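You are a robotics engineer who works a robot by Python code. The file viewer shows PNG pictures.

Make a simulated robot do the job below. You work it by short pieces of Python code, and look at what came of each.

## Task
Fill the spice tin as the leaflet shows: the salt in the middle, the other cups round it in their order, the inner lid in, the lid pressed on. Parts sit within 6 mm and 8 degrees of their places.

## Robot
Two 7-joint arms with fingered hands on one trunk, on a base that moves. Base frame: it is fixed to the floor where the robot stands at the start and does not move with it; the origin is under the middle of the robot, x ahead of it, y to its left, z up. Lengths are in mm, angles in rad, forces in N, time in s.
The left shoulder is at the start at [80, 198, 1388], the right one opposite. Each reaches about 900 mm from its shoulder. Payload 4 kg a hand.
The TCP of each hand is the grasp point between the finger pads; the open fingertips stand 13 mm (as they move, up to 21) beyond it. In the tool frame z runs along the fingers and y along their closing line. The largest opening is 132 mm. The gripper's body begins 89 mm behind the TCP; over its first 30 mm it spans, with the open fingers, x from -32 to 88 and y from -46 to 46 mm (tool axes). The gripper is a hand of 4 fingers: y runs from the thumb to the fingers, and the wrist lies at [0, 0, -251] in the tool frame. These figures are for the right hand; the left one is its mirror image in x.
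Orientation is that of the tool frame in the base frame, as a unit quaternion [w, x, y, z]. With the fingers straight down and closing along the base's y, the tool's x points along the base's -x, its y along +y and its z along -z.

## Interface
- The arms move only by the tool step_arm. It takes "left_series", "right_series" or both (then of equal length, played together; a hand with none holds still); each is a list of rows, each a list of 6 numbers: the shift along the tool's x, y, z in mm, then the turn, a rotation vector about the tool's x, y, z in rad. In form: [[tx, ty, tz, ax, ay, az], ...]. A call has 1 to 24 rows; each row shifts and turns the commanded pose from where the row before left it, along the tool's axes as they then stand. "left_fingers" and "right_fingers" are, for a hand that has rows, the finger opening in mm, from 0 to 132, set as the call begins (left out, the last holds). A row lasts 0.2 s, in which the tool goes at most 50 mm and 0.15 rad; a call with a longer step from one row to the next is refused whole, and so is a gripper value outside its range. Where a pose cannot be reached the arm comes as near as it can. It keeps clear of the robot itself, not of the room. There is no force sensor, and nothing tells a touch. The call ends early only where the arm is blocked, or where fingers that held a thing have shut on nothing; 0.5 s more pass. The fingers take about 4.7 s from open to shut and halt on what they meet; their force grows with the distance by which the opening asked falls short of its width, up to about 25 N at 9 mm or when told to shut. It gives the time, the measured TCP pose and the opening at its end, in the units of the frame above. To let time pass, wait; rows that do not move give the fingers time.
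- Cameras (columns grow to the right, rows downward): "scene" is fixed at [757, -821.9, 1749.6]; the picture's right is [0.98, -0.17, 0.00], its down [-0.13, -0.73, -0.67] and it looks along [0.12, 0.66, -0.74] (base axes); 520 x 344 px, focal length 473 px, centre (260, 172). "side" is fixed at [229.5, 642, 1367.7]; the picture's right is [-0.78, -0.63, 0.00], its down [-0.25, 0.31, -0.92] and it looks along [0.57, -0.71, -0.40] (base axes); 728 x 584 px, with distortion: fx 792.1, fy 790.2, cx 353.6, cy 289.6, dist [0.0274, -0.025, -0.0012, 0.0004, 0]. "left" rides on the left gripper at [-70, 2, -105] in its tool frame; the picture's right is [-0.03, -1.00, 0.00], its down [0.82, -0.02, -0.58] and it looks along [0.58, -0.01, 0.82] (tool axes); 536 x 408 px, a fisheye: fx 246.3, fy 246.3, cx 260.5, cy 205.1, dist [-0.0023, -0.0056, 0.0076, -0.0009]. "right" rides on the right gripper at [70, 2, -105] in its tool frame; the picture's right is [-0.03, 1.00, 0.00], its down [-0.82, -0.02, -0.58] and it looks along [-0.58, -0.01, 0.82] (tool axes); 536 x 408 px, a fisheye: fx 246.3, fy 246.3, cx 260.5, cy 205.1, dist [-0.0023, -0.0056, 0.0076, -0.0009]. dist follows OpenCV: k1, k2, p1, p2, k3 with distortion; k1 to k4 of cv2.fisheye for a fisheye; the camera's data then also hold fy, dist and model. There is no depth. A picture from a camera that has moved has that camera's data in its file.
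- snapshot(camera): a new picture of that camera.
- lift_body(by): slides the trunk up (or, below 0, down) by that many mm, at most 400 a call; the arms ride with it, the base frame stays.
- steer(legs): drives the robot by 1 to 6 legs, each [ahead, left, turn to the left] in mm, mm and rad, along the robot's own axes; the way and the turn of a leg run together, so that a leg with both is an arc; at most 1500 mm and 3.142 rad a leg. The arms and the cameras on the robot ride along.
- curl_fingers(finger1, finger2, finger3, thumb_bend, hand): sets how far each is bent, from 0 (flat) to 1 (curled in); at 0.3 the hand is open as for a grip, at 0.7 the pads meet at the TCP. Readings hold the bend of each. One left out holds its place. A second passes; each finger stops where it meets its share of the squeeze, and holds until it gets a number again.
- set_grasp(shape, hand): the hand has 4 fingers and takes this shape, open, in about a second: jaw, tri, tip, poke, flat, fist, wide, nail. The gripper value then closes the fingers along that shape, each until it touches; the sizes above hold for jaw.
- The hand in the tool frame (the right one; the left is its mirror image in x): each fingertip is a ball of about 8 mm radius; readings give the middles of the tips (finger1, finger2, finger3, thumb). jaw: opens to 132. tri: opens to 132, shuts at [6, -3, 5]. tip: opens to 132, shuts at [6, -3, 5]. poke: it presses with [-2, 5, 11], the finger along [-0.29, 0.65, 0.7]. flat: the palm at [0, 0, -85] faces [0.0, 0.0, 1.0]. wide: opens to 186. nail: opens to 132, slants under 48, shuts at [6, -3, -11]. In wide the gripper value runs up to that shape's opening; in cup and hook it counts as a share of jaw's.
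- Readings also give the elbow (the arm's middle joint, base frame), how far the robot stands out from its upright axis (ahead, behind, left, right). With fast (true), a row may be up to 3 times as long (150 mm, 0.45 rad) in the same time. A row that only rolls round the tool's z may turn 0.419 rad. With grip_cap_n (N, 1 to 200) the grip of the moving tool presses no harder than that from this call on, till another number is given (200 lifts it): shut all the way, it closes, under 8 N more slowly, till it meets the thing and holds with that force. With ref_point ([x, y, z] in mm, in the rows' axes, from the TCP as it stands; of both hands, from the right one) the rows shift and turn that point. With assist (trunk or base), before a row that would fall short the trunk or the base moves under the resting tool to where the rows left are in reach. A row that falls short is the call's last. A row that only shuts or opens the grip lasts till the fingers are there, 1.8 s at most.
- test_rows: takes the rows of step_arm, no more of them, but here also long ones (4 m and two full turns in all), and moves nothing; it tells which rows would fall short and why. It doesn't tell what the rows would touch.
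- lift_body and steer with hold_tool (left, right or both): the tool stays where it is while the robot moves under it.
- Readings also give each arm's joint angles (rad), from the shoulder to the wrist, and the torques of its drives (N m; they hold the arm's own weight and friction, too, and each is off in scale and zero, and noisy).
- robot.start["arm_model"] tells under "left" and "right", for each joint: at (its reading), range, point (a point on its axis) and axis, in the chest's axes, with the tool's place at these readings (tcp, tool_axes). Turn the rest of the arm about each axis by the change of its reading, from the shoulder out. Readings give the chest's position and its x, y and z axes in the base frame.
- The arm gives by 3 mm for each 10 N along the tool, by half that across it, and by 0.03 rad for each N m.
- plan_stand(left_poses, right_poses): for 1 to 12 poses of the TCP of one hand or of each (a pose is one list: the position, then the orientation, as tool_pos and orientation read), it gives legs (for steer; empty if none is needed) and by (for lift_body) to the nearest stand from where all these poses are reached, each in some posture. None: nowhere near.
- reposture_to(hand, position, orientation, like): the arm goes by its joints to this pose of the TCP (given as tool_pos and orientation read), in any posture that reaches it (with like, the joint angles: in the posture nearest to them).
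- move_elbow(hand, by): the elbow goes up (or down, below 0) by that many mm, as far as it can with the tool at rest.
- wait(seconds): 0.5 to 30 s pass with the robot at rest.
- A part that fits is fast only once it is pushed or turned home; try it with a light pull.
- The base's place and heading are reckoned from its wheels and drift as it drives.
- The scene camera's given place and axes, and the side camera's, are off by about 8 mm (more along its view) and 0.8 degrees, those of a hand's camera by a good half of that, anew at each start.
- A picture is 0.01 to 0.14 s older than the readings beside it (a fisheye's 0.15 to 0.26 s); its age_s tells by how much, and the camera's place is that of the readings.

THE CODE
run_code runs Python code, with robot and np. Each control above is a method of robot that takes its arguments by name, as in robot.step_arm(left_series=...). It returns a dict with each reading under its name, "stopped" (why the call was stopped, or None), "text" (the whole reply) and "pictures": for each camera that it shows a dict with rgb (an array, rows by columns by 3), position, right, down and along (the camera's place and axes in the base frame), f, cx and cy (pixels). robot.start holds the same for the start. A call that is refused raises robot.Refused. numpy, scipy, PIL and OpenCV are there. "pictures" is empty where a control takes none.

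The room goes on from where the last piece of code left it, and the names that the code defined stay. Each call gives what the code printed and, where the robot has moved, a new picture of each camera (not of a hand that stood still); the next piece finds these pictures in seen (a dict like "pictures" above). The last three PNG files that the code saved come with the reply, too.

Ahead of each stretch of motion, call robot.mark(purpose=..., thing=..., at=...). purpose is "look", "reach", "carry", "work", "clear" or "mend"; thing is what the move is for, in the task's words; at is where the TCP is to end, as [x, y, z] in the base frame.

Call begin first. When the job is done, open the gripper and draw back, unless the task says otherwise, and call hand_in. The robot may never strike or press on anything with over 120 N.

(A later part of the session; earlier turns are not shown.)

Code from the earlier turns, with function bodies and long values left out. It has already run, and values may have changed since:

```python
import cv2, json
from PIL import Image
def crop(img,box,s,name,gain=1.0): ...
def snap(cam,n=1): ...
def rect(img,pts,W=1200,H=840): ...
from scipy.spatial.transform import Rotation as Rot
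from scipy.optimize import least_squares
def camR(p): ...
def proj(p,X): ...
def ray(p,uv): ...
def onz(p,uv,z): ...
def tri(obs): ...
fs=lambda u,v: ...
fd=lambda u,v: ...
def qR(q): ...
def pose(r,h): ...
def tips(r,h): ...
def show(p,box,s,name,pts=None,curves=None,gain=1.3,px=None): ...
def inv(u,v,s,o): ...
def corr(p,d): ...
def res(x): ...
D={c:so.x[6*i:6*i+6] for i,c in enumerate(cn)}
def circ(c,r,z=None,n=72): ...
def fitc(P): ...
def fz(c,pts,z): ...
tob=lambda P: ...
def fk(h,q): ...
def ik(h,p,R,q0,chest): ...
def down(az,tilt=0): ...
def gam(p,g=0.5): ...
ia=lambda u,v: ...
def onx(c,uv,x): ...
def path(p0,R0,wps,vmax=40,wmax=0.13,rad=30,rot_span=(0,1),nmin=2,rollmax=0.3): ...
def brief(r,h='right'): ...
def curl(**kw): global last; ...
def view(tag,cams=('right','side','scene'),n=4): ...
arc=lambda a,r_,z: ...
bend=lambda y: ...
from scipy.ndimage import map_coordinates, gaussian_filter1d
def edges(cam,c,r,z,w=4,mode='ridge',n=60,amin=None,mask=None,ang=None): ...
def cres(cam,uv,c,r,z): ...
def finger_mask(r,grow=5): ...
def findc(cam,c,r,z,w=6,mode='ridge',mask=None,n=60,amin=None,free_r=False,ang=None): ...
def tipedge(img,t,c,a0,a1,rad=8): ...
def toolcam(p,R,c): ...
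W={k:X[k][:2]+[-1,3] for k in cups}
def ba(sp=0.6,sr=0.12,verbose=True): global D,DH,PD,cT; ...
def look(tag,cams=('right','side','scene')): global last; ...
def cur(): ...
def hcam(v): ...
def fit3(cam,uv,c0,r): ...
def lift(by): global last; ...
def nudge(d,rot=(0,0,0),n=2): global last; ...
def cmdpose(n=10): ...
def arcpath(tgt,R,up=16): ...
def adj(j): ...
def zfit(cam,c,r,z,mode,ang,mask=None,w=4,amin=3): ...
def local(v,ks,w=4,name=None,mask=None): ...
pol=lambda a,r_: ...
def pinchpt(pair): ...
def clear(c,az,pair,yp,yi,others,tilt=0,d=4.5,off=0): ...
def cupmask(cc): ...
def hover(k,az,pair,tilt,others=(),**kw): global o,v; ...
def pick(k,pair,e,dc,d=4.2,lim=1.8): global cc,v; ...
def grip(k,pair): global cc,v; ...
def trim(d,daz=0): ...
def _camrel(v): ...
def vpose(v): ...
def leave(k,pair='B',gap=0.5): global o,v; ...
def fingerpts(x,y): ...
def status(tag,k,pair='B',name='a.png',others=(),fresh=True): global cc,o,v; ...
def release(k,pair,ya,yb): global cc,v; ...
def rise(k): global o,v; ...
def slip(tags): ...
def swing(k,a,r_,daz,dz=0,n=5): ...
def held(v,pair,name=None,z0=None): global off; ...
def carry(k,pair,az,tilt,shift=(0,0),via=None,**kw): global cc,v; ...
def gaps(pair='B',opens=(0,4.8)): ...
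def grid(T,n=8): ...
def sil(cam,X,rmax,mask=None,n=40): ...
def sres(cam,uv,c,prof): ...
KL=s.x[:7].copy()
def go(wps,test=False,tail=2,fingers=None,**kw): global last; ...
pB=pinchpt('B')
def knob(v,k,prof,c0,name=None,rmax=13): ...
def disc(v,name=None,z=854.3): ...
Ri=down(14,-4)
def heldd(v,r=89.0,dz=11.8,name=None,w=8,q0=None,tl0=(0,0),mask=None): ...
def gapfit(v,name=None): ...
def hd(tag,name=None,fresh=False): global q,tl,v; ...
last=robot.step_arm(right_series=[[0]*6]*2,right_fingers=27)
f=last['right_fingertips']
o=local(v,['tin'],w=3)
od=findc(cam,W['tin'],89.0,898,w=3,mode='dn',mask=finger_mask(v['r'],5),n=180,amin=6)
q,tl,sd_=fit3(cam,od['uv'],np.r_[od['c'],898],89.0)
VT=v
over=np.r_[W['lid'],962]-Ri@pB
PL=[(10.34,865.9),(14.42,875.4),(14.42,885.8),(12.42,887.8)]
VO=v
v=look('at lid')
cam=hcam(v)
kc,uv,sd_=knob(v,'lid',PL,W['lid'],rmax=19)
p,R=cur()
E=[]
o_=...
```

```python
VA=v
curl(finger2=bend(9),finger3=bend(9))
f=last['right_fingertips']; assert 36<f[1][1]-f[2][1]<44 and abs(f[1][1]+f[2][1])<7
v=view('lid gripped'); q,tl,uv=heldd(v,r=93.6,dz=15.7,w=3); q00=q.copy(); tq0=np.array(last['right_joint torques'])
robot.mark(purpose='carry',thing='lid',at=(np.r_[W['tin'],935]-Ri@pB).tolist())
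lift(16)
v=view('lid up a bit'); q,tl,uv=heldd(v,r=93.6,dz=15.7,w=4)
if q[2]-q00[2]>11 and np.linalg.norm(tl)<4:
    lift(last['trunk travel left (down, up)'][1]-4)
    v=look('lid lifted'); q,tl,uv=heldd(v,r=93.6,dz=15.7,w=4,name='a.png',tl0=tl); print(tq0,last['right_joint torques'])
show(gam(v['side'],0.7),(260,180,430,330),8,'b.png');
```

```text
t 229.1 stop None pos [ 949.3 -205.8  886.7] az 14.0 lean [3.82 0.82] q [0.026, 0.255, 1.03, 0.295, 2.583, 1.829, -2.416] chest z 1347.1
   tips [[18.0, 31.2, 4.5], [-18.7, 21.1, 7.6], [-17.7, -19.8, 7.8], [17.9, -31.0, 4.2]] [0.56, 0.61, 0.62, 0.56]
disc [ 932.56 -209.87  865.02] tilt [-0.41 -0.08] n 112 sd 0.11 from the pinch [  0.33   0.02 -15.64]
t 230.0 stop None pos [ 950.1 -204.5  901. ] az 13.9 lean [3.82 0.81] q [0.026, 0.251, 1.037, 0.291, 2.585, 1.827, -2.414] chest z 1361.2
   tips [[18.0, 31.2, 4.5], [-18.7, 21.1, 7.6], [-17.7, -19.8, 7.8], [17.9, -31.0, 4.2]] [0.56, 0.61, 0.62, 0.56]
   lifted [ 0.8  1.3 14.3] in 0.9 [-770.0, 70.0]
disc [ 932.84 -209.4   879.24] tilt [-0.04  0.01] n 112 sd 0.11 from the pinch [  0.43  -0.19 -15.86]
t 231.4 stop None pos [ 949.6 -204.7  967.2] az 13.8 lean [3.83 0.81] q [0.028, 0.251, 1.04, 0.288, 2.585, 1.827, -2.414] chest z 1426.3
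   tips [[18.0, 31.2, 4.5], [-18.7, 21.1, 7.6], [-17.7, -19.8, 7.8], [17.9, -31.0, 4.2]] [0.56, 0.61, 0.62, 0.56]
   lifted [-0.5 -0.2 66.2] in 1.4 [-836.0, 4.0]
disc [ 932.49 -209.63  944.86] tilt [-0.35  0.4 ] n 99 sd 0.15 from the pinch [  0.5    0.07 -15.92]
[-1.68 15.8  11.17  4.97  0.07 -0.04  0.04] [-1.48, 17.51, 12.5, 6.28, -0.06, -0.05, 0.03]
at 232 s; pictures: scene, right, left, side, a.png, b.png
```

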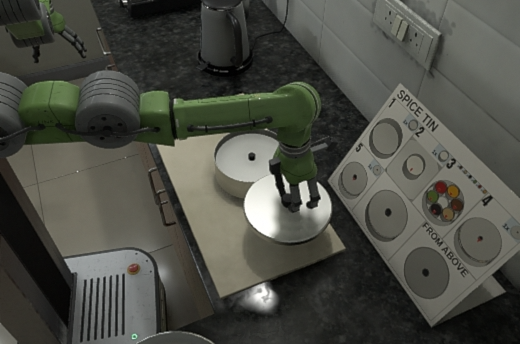

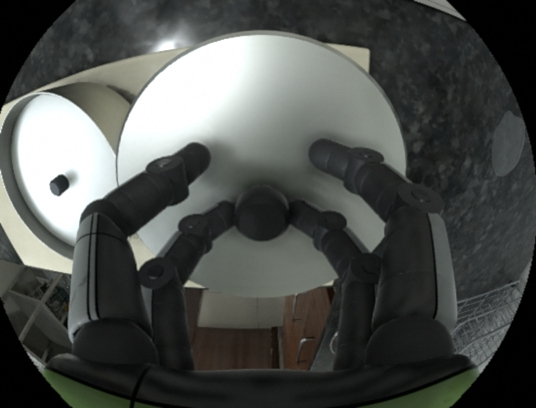

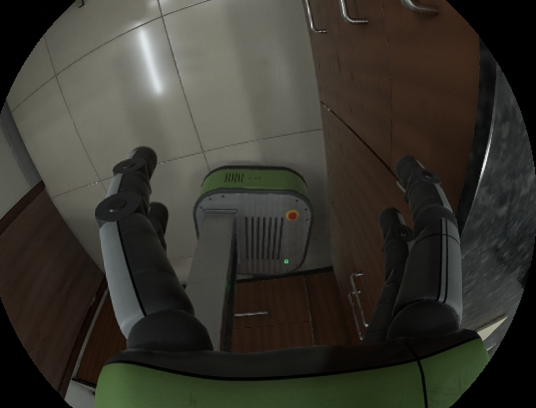

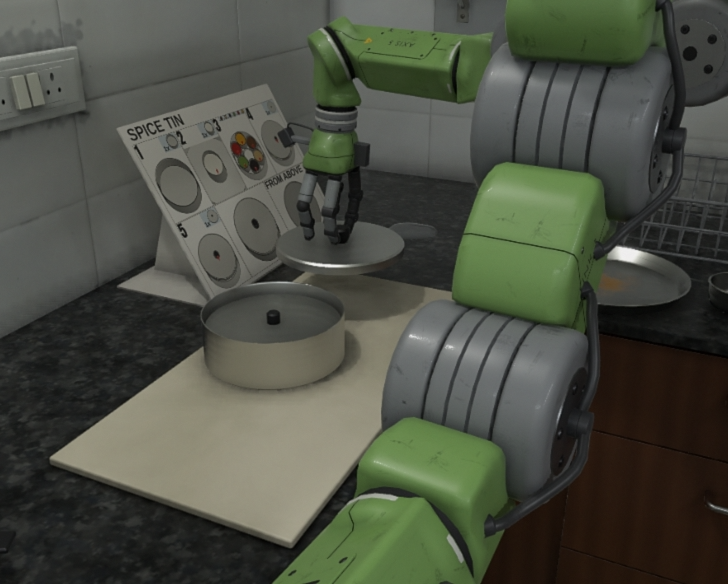

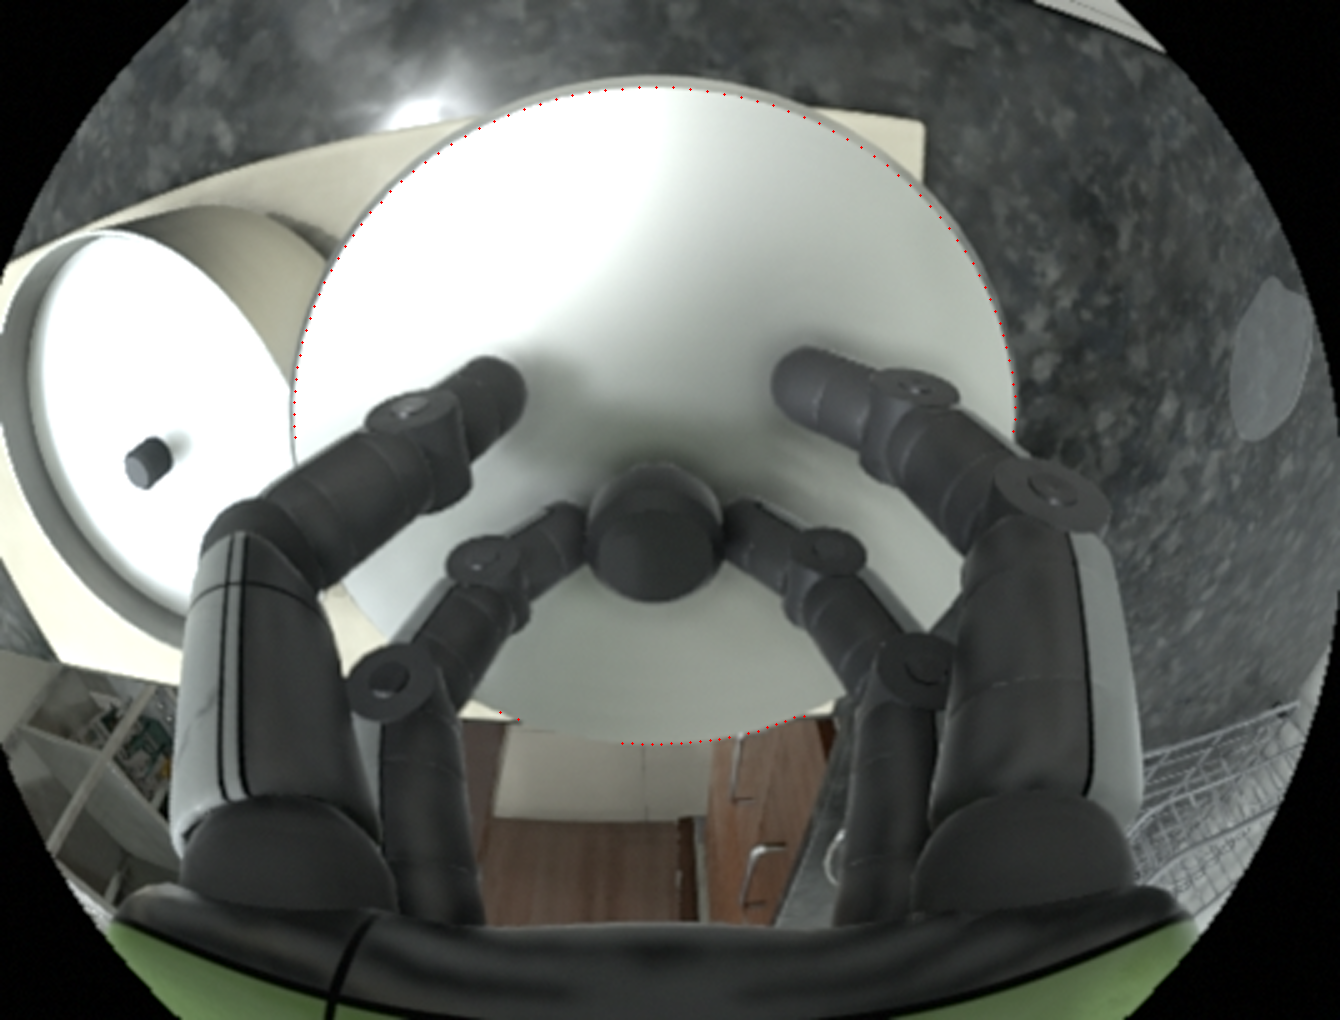

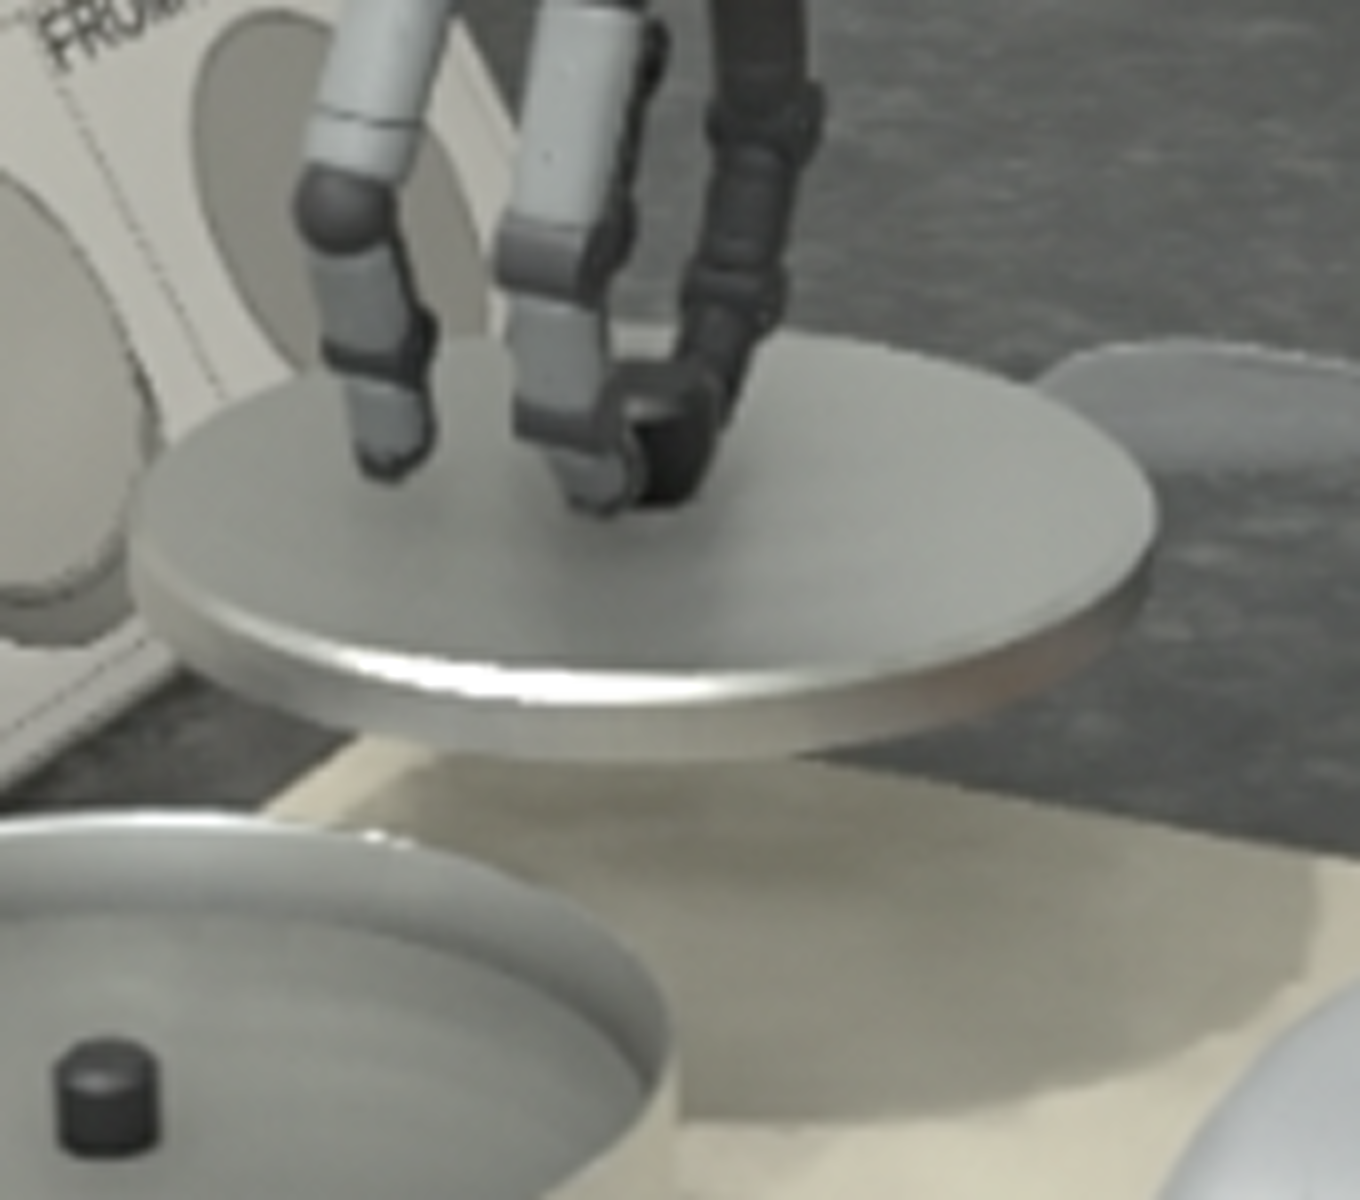

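```python
VL=v; p,R=cur(); dL=(q-p)@R; print(dL)
tgt=np.r_[W['tin'],940]-Ri@dL
go(arcpath(tgt,Ri,up=11),vmax=24,tail=3)
v=look('lid over tin'); q,tl,uv=heldd(v,r=93.6,dz=15.8,w=3); print(cmdpose(20)[0]-cur()[0],last['right_joint torques'])
cam=hcam(v); show(gam(cam,0.8),(0,0,536,340),2.7,'a.png',curves=[circ(W['tin'],93.5,917.1,120)],px=uv); show(gam(v['side'],0.7),(180,230,370,400),7,'b.png'); show(v['scene'],(205,110,300,205),12,'c.png');
```

```text
[-18.6    0.04  20.92]
t 234.8 stop None pos [901.6 -15.6 961.3] az 13.9 lean [3.82 0.81] q [-0.358, 0.159, 1.061, 0.394, 2.538, 1.871, -2.049] chest z 1425.0
   tips [[18.0, 31.2, 4.5], [-18.7, 21.1, 7.6], [-17.7, -19.8, 7.8], [17.9, -31.0, 4.2]] [0.56, 0.61, 0.62, 0.56]
   rows 14 err [-2.17 -1.97 -0.87]
disc [884.75 -19.74 940.37] tilt [-0.64  0.85] n 90 sd 0.43 from the pinch [  0.3   -0.22 -14.71]
[1.78 1.7  0.86] [-1.08, 15.81, 12.64, 6.17, -0.08, -0.02, 0.05]
at 235 s; pictures: scene, right, side, a.png, b.png, c.png
```

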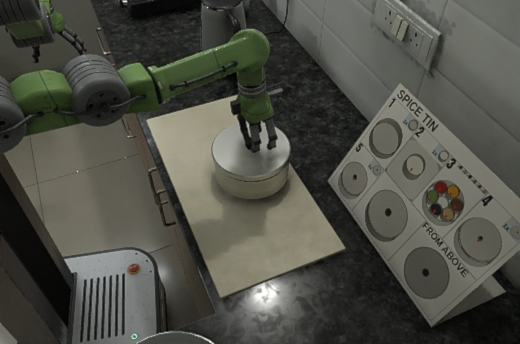

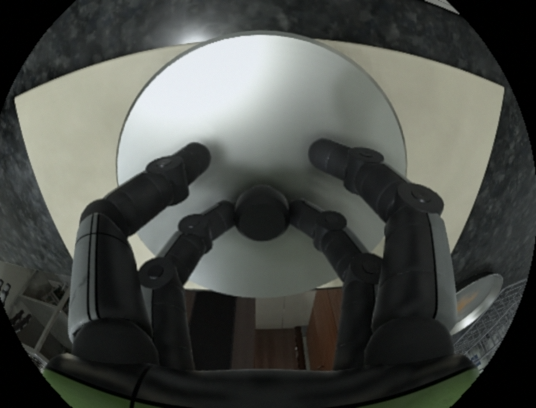

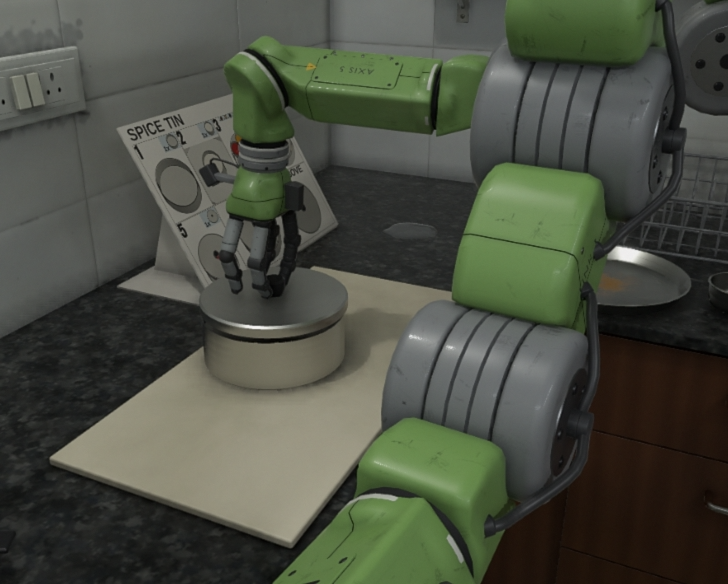

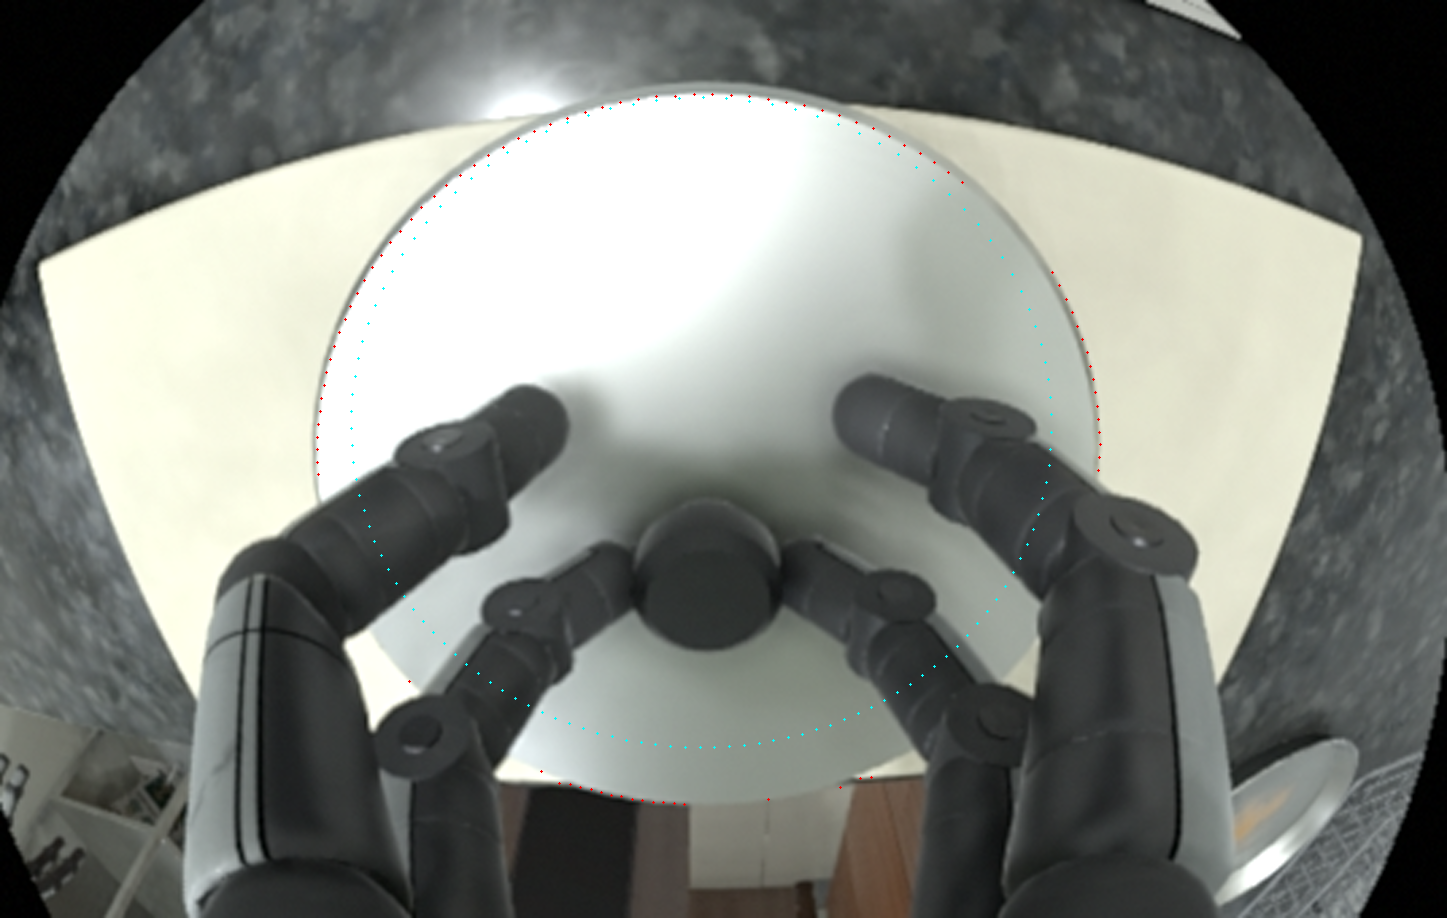

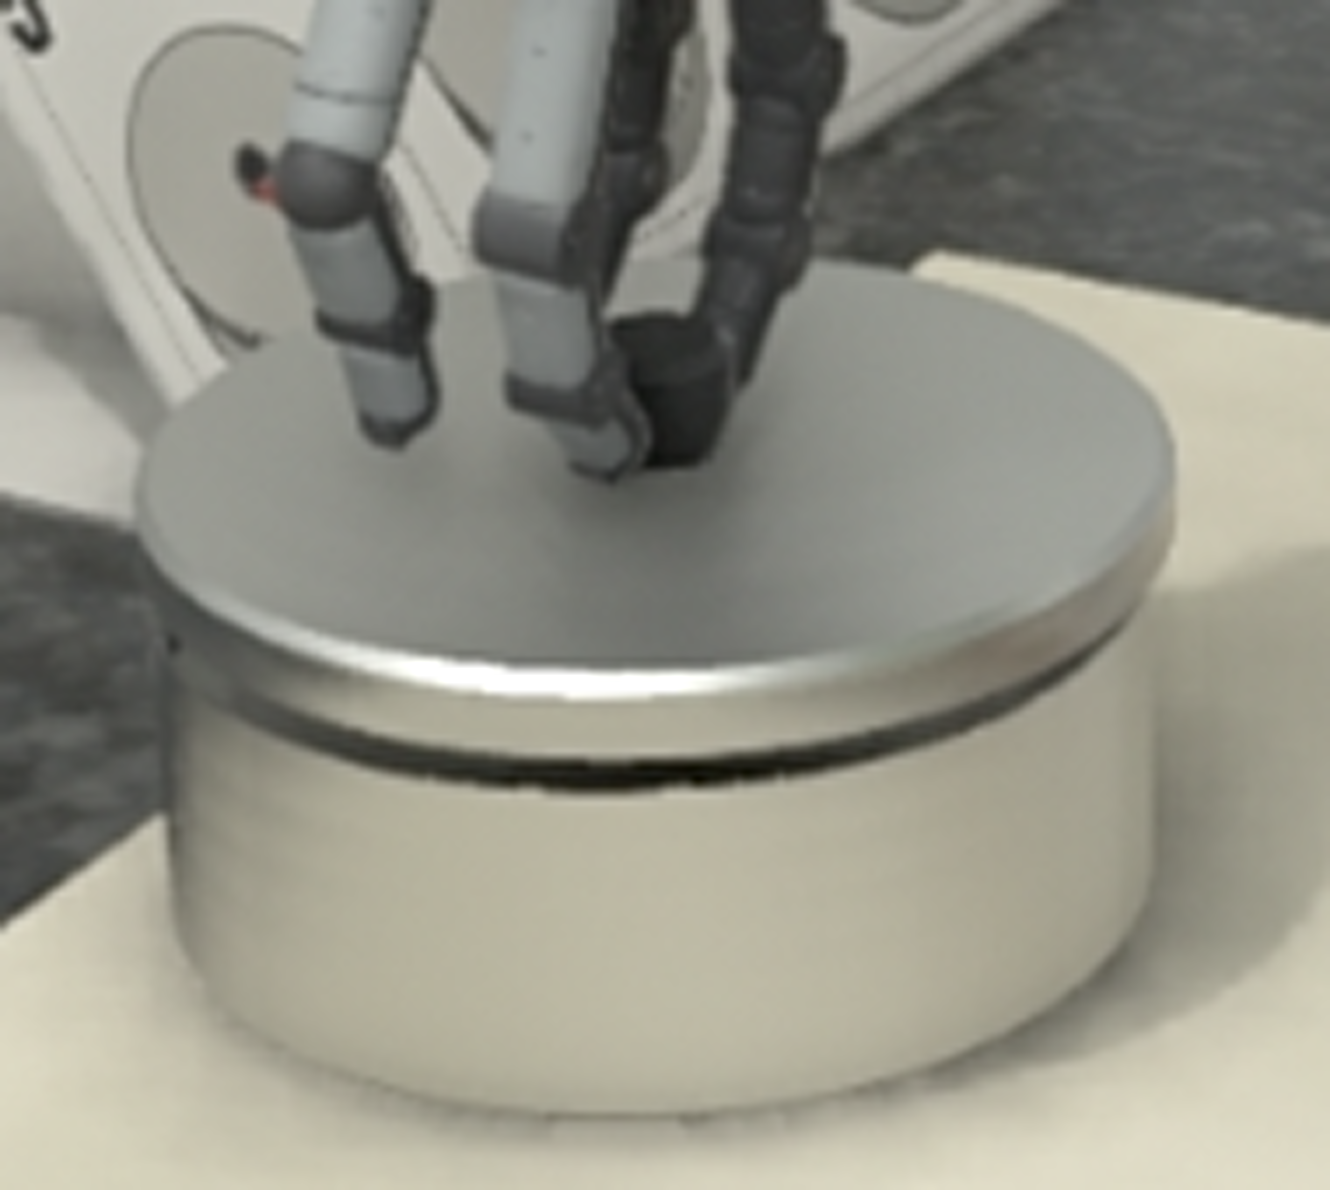

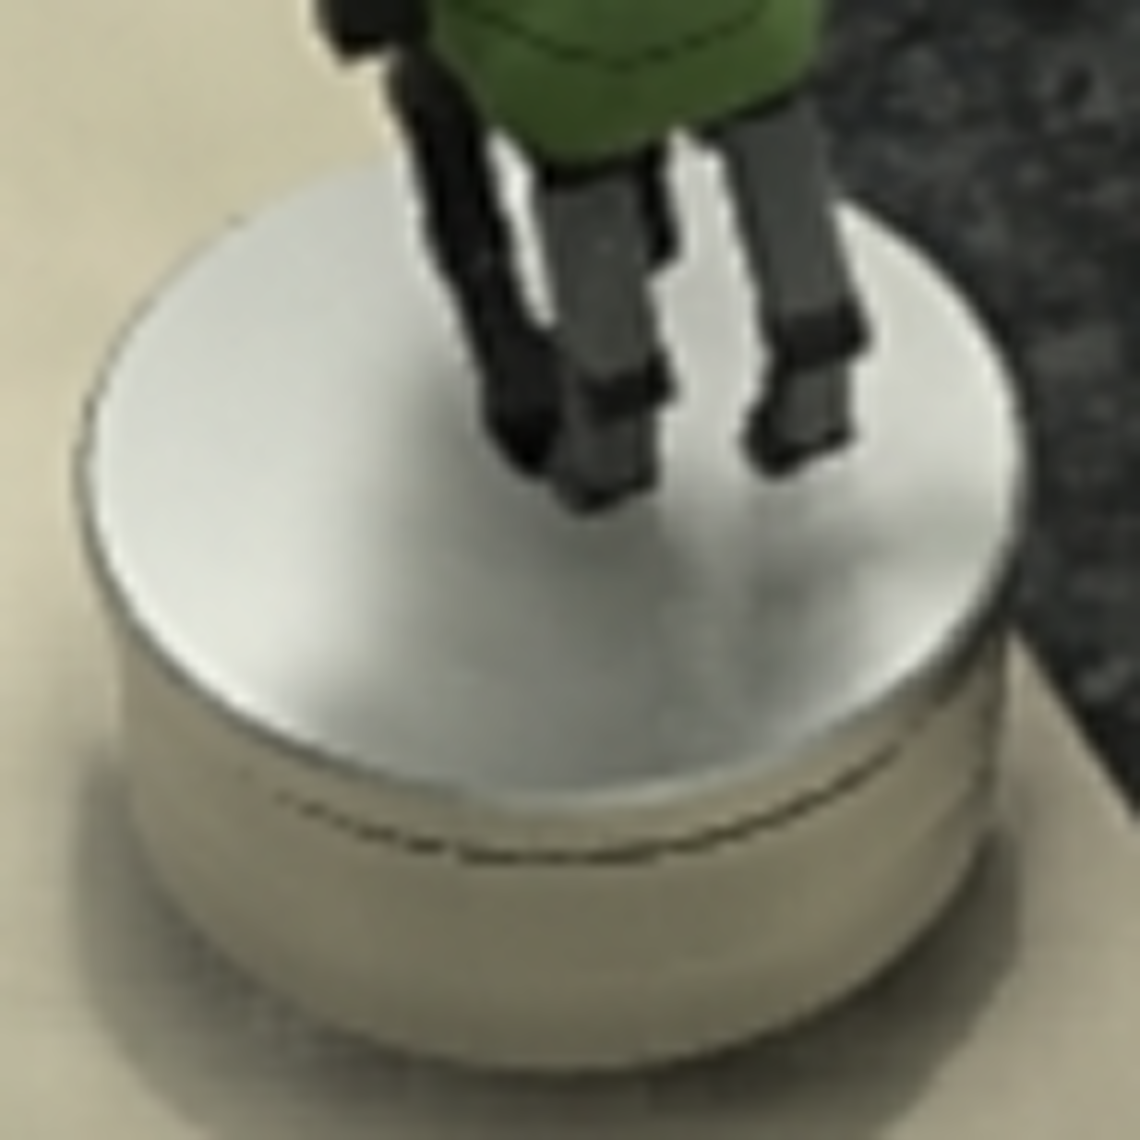

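```python
ZB=852.6; bu=np.array([np.cos(np.radians(13.1)),np.sin(np.radians(13.1))]); bv=np.array([-bu[1],bu[0]]); T0=np.array([887.2,-17.8])
cam=hcam(v); print([( (onz(cam,np.array([x])/2.7,ZB)[0,:2]-T0)@np.c_[bu,bv]) for x in [(39,264),(1362,235),(520,780),(190,700),(1240,650)]])
cs=[(onz(cam,np.array([x])/2.7,ZB)[0,:2]-T0)@np.c_[bu,bv] for x in [(39,264),(1362,235),(520,780)]]
UF=(cs[0][0]+cs[1][0])/2; UN=cs[2][0]; VLf=cs[0][1]; VR=cs[1][1]
def bedges(vv,hide):
    cam=hcam(vv); g=np.asarray(cam['rgb'],np.float32).mean(2); m=finger_mask(vv['r'],7).copy()
    for c,r,z0,z1 in hide:
        P=proj(cam,np.r_[circ(c,r+5,z0),circ(c,r+5,z1)]).astype(np.int32); cv2.fillConvexPoly(m,cv2.convexHull(P),1)
    out=[]; s=np.arange(-6,6.01,0.1)
    for k,(A,B,N) in enumerate([((UF,VR+10),(UF,VLf-10),(1,0)),((UF-8,VLf),(UN+8,VLf),(0,1)),((UF-8,VR),(UN+8,VR),(0,-1)),((UN,VR+10),(UN,VLf-10),(-1,0))]):
        L=[]
        for t in np.linspace(0,1,70 if k in(0,3) else 40):
            x=np.array(A)*(1-t)+np.array(B)*t; X=lambda x:np.r_[T0+x[0]*bu+x[1]*bv,ZB]; q0=proj(cam,X(x))[0]; n=proj(cam,X(x+N))[0]-q0; n/=np.linalg.norm(n)
            if not(7<q0[0]<528 and 7<q0[1]<400) or m[int(q0[1]),int(q0[0])]: continue
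            pr=map_coordinates(g,[q0[1]+s*n[1],q0[0]+s*n[0]],order=1); d=-np.gradient(gaussian_filter1d(pr,7))*10; i=d.argmax()
            if 15<i<len(s)-15 and d[i]>20: L.append(q0+s[i]*n)
        out.append(np.array(L).reshape(-1,2))
    return cam,out
camT,ET=bedges(VT,[(T0,93.5,853,917),(KL[:2],96.5,853,865)]); LN=[]
for k,e in enumerate(ET):
    if len(e)<4: LN.append(None); continue
    P=(onz(camT,e,ZB)[:,:2]-T0)@np.c_[bu,bv]; a,b=(P[:,1],P[:,0]) if k in(0,3) else (P[:,0],P[:,1]); co=np.polyfit(a,b,2 if k==0 else 1); LN.append(co); print(k,len(e),co,np.std(b-np.polyval(co,a)))
ti=findc(camT,T0,91.7,917.1,w=3,mode='up',mask=finger_mask(VT['r'],5),n=180,free_r=True,amin=6); print('tin inner edge',ti['c'],ti['r'],len(ti['uv']),ti['rms']); tr_=local(VT,['tin'],w=3)['tin']
TC=(ti['c']+tr_['c'])/2
def lidoff(vv,pr=True):
    p,R=vpose(vv); q=p+R@dL; cam,E=bedges(vv,[(q[:2],96.5,q[2]-12,q[2]),(T0,93.5,853,917)])
    def f(x):
        Q=Rot.from_rotvec(x[3:]).as_matrix(); c=dict(cam); c['position']=q+x[:3]+Q@(cam['position']-q)
        for k in('right','down','along'): c[k]=Q@cam[k]
        r=[]
        for k,e in enumerate(E):
            if len(e)==0 or LN[k] is None: continue
            P=(onz(c,e,ZB)[:,:2]-T0)@np.c_[bu,bv]; a,b=(P[:,1],P[:,0]) if k in(0,3) else (P[:,0],P[:,1]); r.append((b-np.polyval(LN[k],a))*(1 if k==0 else 0.5))
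        return np.concatenate(r+[x[3:]*1000,x[:3]*0.1])
    s=least_squares(f,np.zeros(6),loss='soft_l1',f_scale=0.4); e=q+s.x[:3]-np.r_[TC,917.3]
    if pr: print('lid top - tin rim',e,'(by readings',q-np.r_[T0,917.1],') rot',np.degrees(s.x[3:]),[len(x) for x in E],'sd %.2f'%np.std(s.fun))
    return e
e=lidoff(v)
```

```text
[array([ 98.67, 296.6 ]), array([ 102.92, -293.34]), array([-194.59,   96.62]), array([-155.22,  303.57]), array([-125.57, -299.87])]
0 46 [  0.    -0.   101.57] 0.11795758258549023
1 34 [  0.   300.87] 0.22985419270061738
2 15 [   0.   -293.34] 0.15424999138330442
3 24 [  -0.01 -194.57] 0.38402362386711225
tin inner edge [886.36 -17.64] 92.14640020129646 115 0.23054485648256268
dz 0.32
tin [886.65 -17.5 ] d [-0.55  0.3 ] tool [-20.84  -0.38  33.47] z3 917.5 92 0.3 
lid top - tin rim [-1.77 -0.58 22.89] (by readings [-2.24 -1.66 22.06] ) rot [ 0.   -0.   -0.11] [52, 31, 31, 0] sd 0.20
at 235 s; pictures: none, as the robot has not moved
```

```python
def fcam(vv,k):
    c=corr(vv[k],D[k]); c['rgb']=vv[k]['rgb']; return c
cs_=fcam(VO,'side'); ts=findc(cs_,T0,92.6,917.1,w=4,mode='ridge',n=180,amin=3); print('side tin',ts['c'],len(ts['uv']),ts['rms'])
cn=fcam(VT,'scene'); tn=findc(cn,T0,92.6,917.1,w=3,mode='ridge',n=180,amin=3); print('scene tin',tn['c'],len(tn['uv']),tn['rms'])
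a=show(gam(cs_,0.7),(190,270,360,350),8,None,px=ts['uv'],curves=[circ(ts['c'],92.6,917.1)])
z=917.1+e[2]; c2=fcam(v,'side'); b=show(gam(c2,0.7),(190,260,360,350),8,None,curves=[circ(ts['c']+e[:2],96.3,z-2.7,120),circ(ts['c']+e[:2],96.3,z-12.3,120)])
Image.fromarray(np.concatenate([a,b],0)).save('a.png')
a=show(cn,(205,120,300,190),12,None,px=tn['uv'],curves=[circ(tn['c'],92.6,917.1)])
c2=fcam(v,'scene'); b=show(c2,(205,120,300,190),12,None,curves=[circ(tn['c']+e[:2],93.6,z,120),circ(tn['c']+e[:2],96.3,z-12.3,120)])
Image.fromarray(np.concatenate([a,b],0)).save('b.png')
```

```text
side tin [885.99 -16.48] 140 0.3724009375232945
scene tin [887.61 -16.41] 149 0.3979558332348877
at 235 s; pictures: a.png, b.png
```

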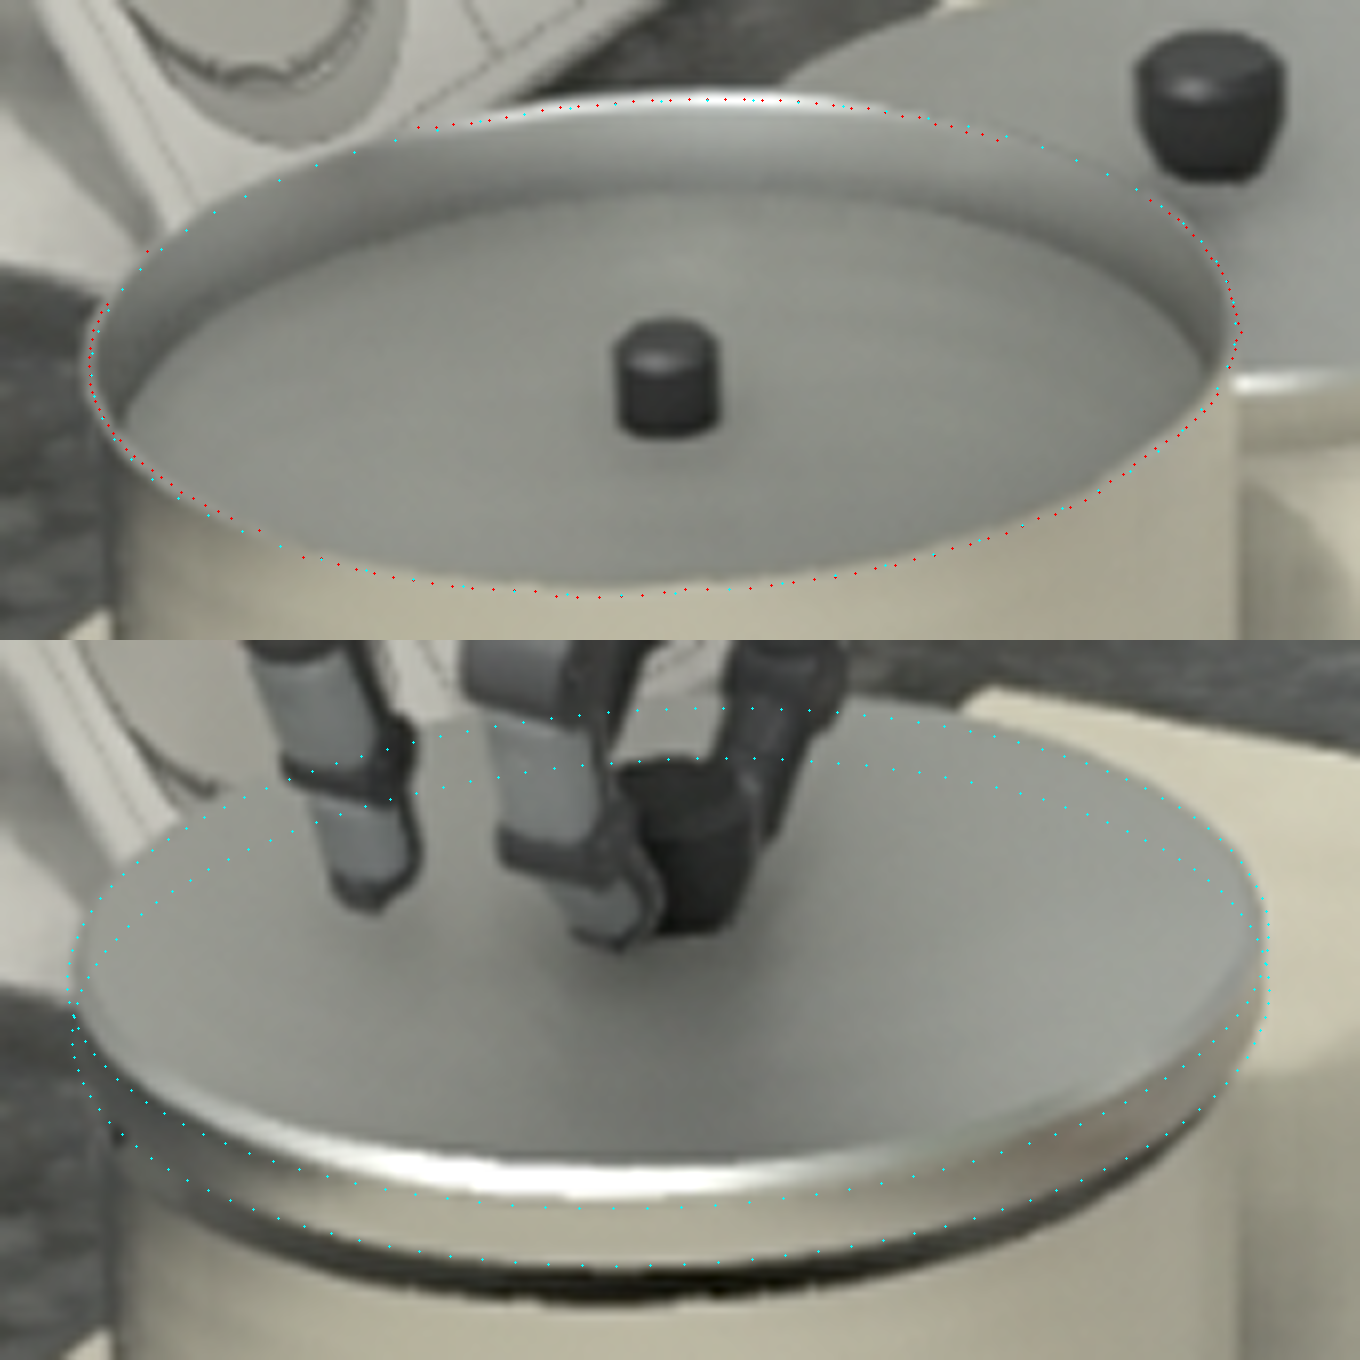

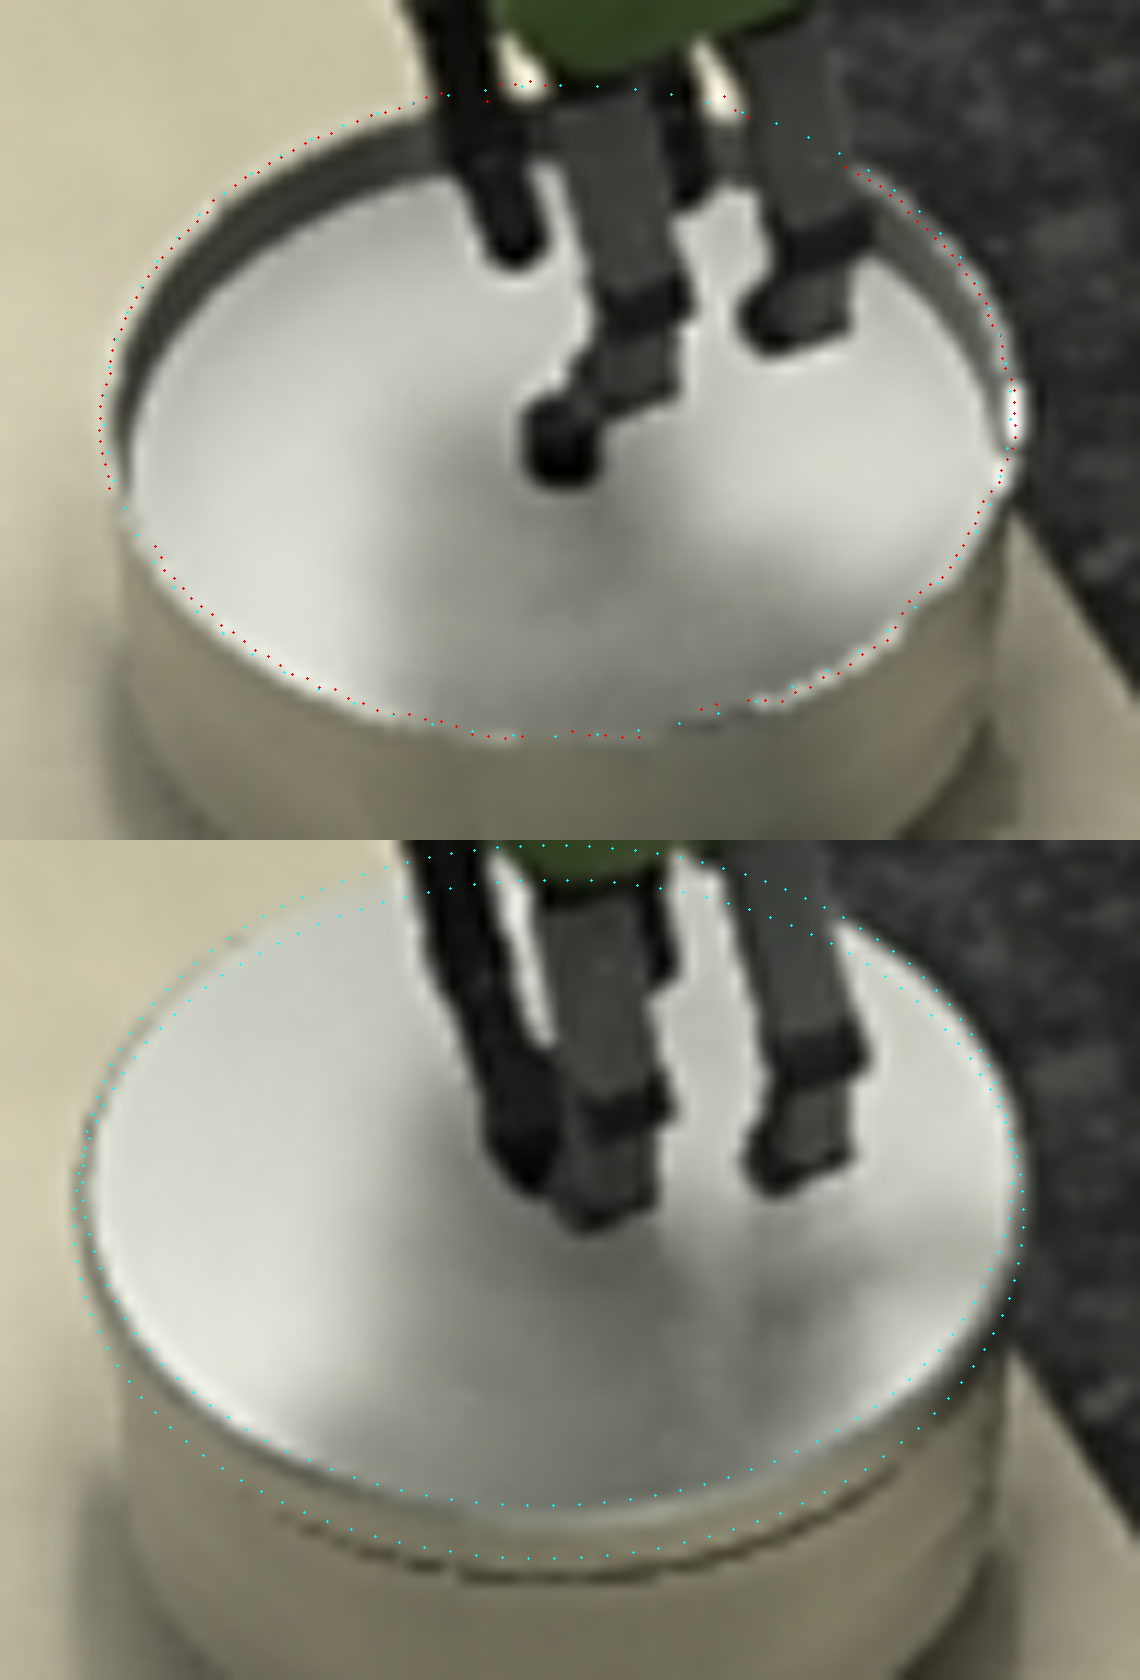

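```python
def lidview(tag,fresh=True,pics=True):
    global v,e
    v=look(tag) if fresh else view(tag); e=lidoff(v); p,R=cur(); print('cmd-meas',cmdpose(30)[0]-p,'torques',last['right_joint torques'],'tips',last['right_fingertips'])
    if pics:
        z=917.1+e[2]; a=show(gam(fcam(v,'side'),0.7),(190,260,360,395),8,None,curves=[circ(ts['c']+e[:2],96.3,z-12.3,60)]); Image.fromarray(a).save('a.png')
        show(fcam(v,'scene'),(205,115,300,205),11,'b.png'); show(gam(hcam(v),0.8),(90,10,440,340),3.5,'c.png')
lift(-7.5); lidview('lid at rim')
```

```text
t 236.0 stop None pos [901.8 -15.1 953.6] az 14.0 lean [3.82 0.82] q [-0.358, 0.159, 1.068, 0.38, 2.541, 1.864, -2.046] chest z 1419.6
   tips [[18.0, 31.2, 4.5], [-18.7, 21.1, 7.6], [-17.7, -19.8, 7.8], [17.9, -31.0, 4.2]] [0.56, 0.61, 0.62, 0.56]
   lifted [ 0.2  0.7 -7.6] in 0.7 [-829.0, 11.0]
lid top - tin rim [-2.1  -1.38 15.48] (by readings [-1.87 -0.9  15.59] ) rot [ 0.    0.01 -0.08] [50, 31, 31, 4] sd 0.17
cmd-meas [-0.1  -0.11 -0.76] torques [-1.07, 16.42, 12.51, 6.2, -0.08, 0.02, 0.01] tips [[18.0, 31.2, 4.5], [-18.7, 21.1, 7.6], [-17.7, -19.8, 7.8], [17.9, -31.0, 4.2]]
at 237 s; pictures: scene, right, left, side, a.png, b.png, c.png
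```

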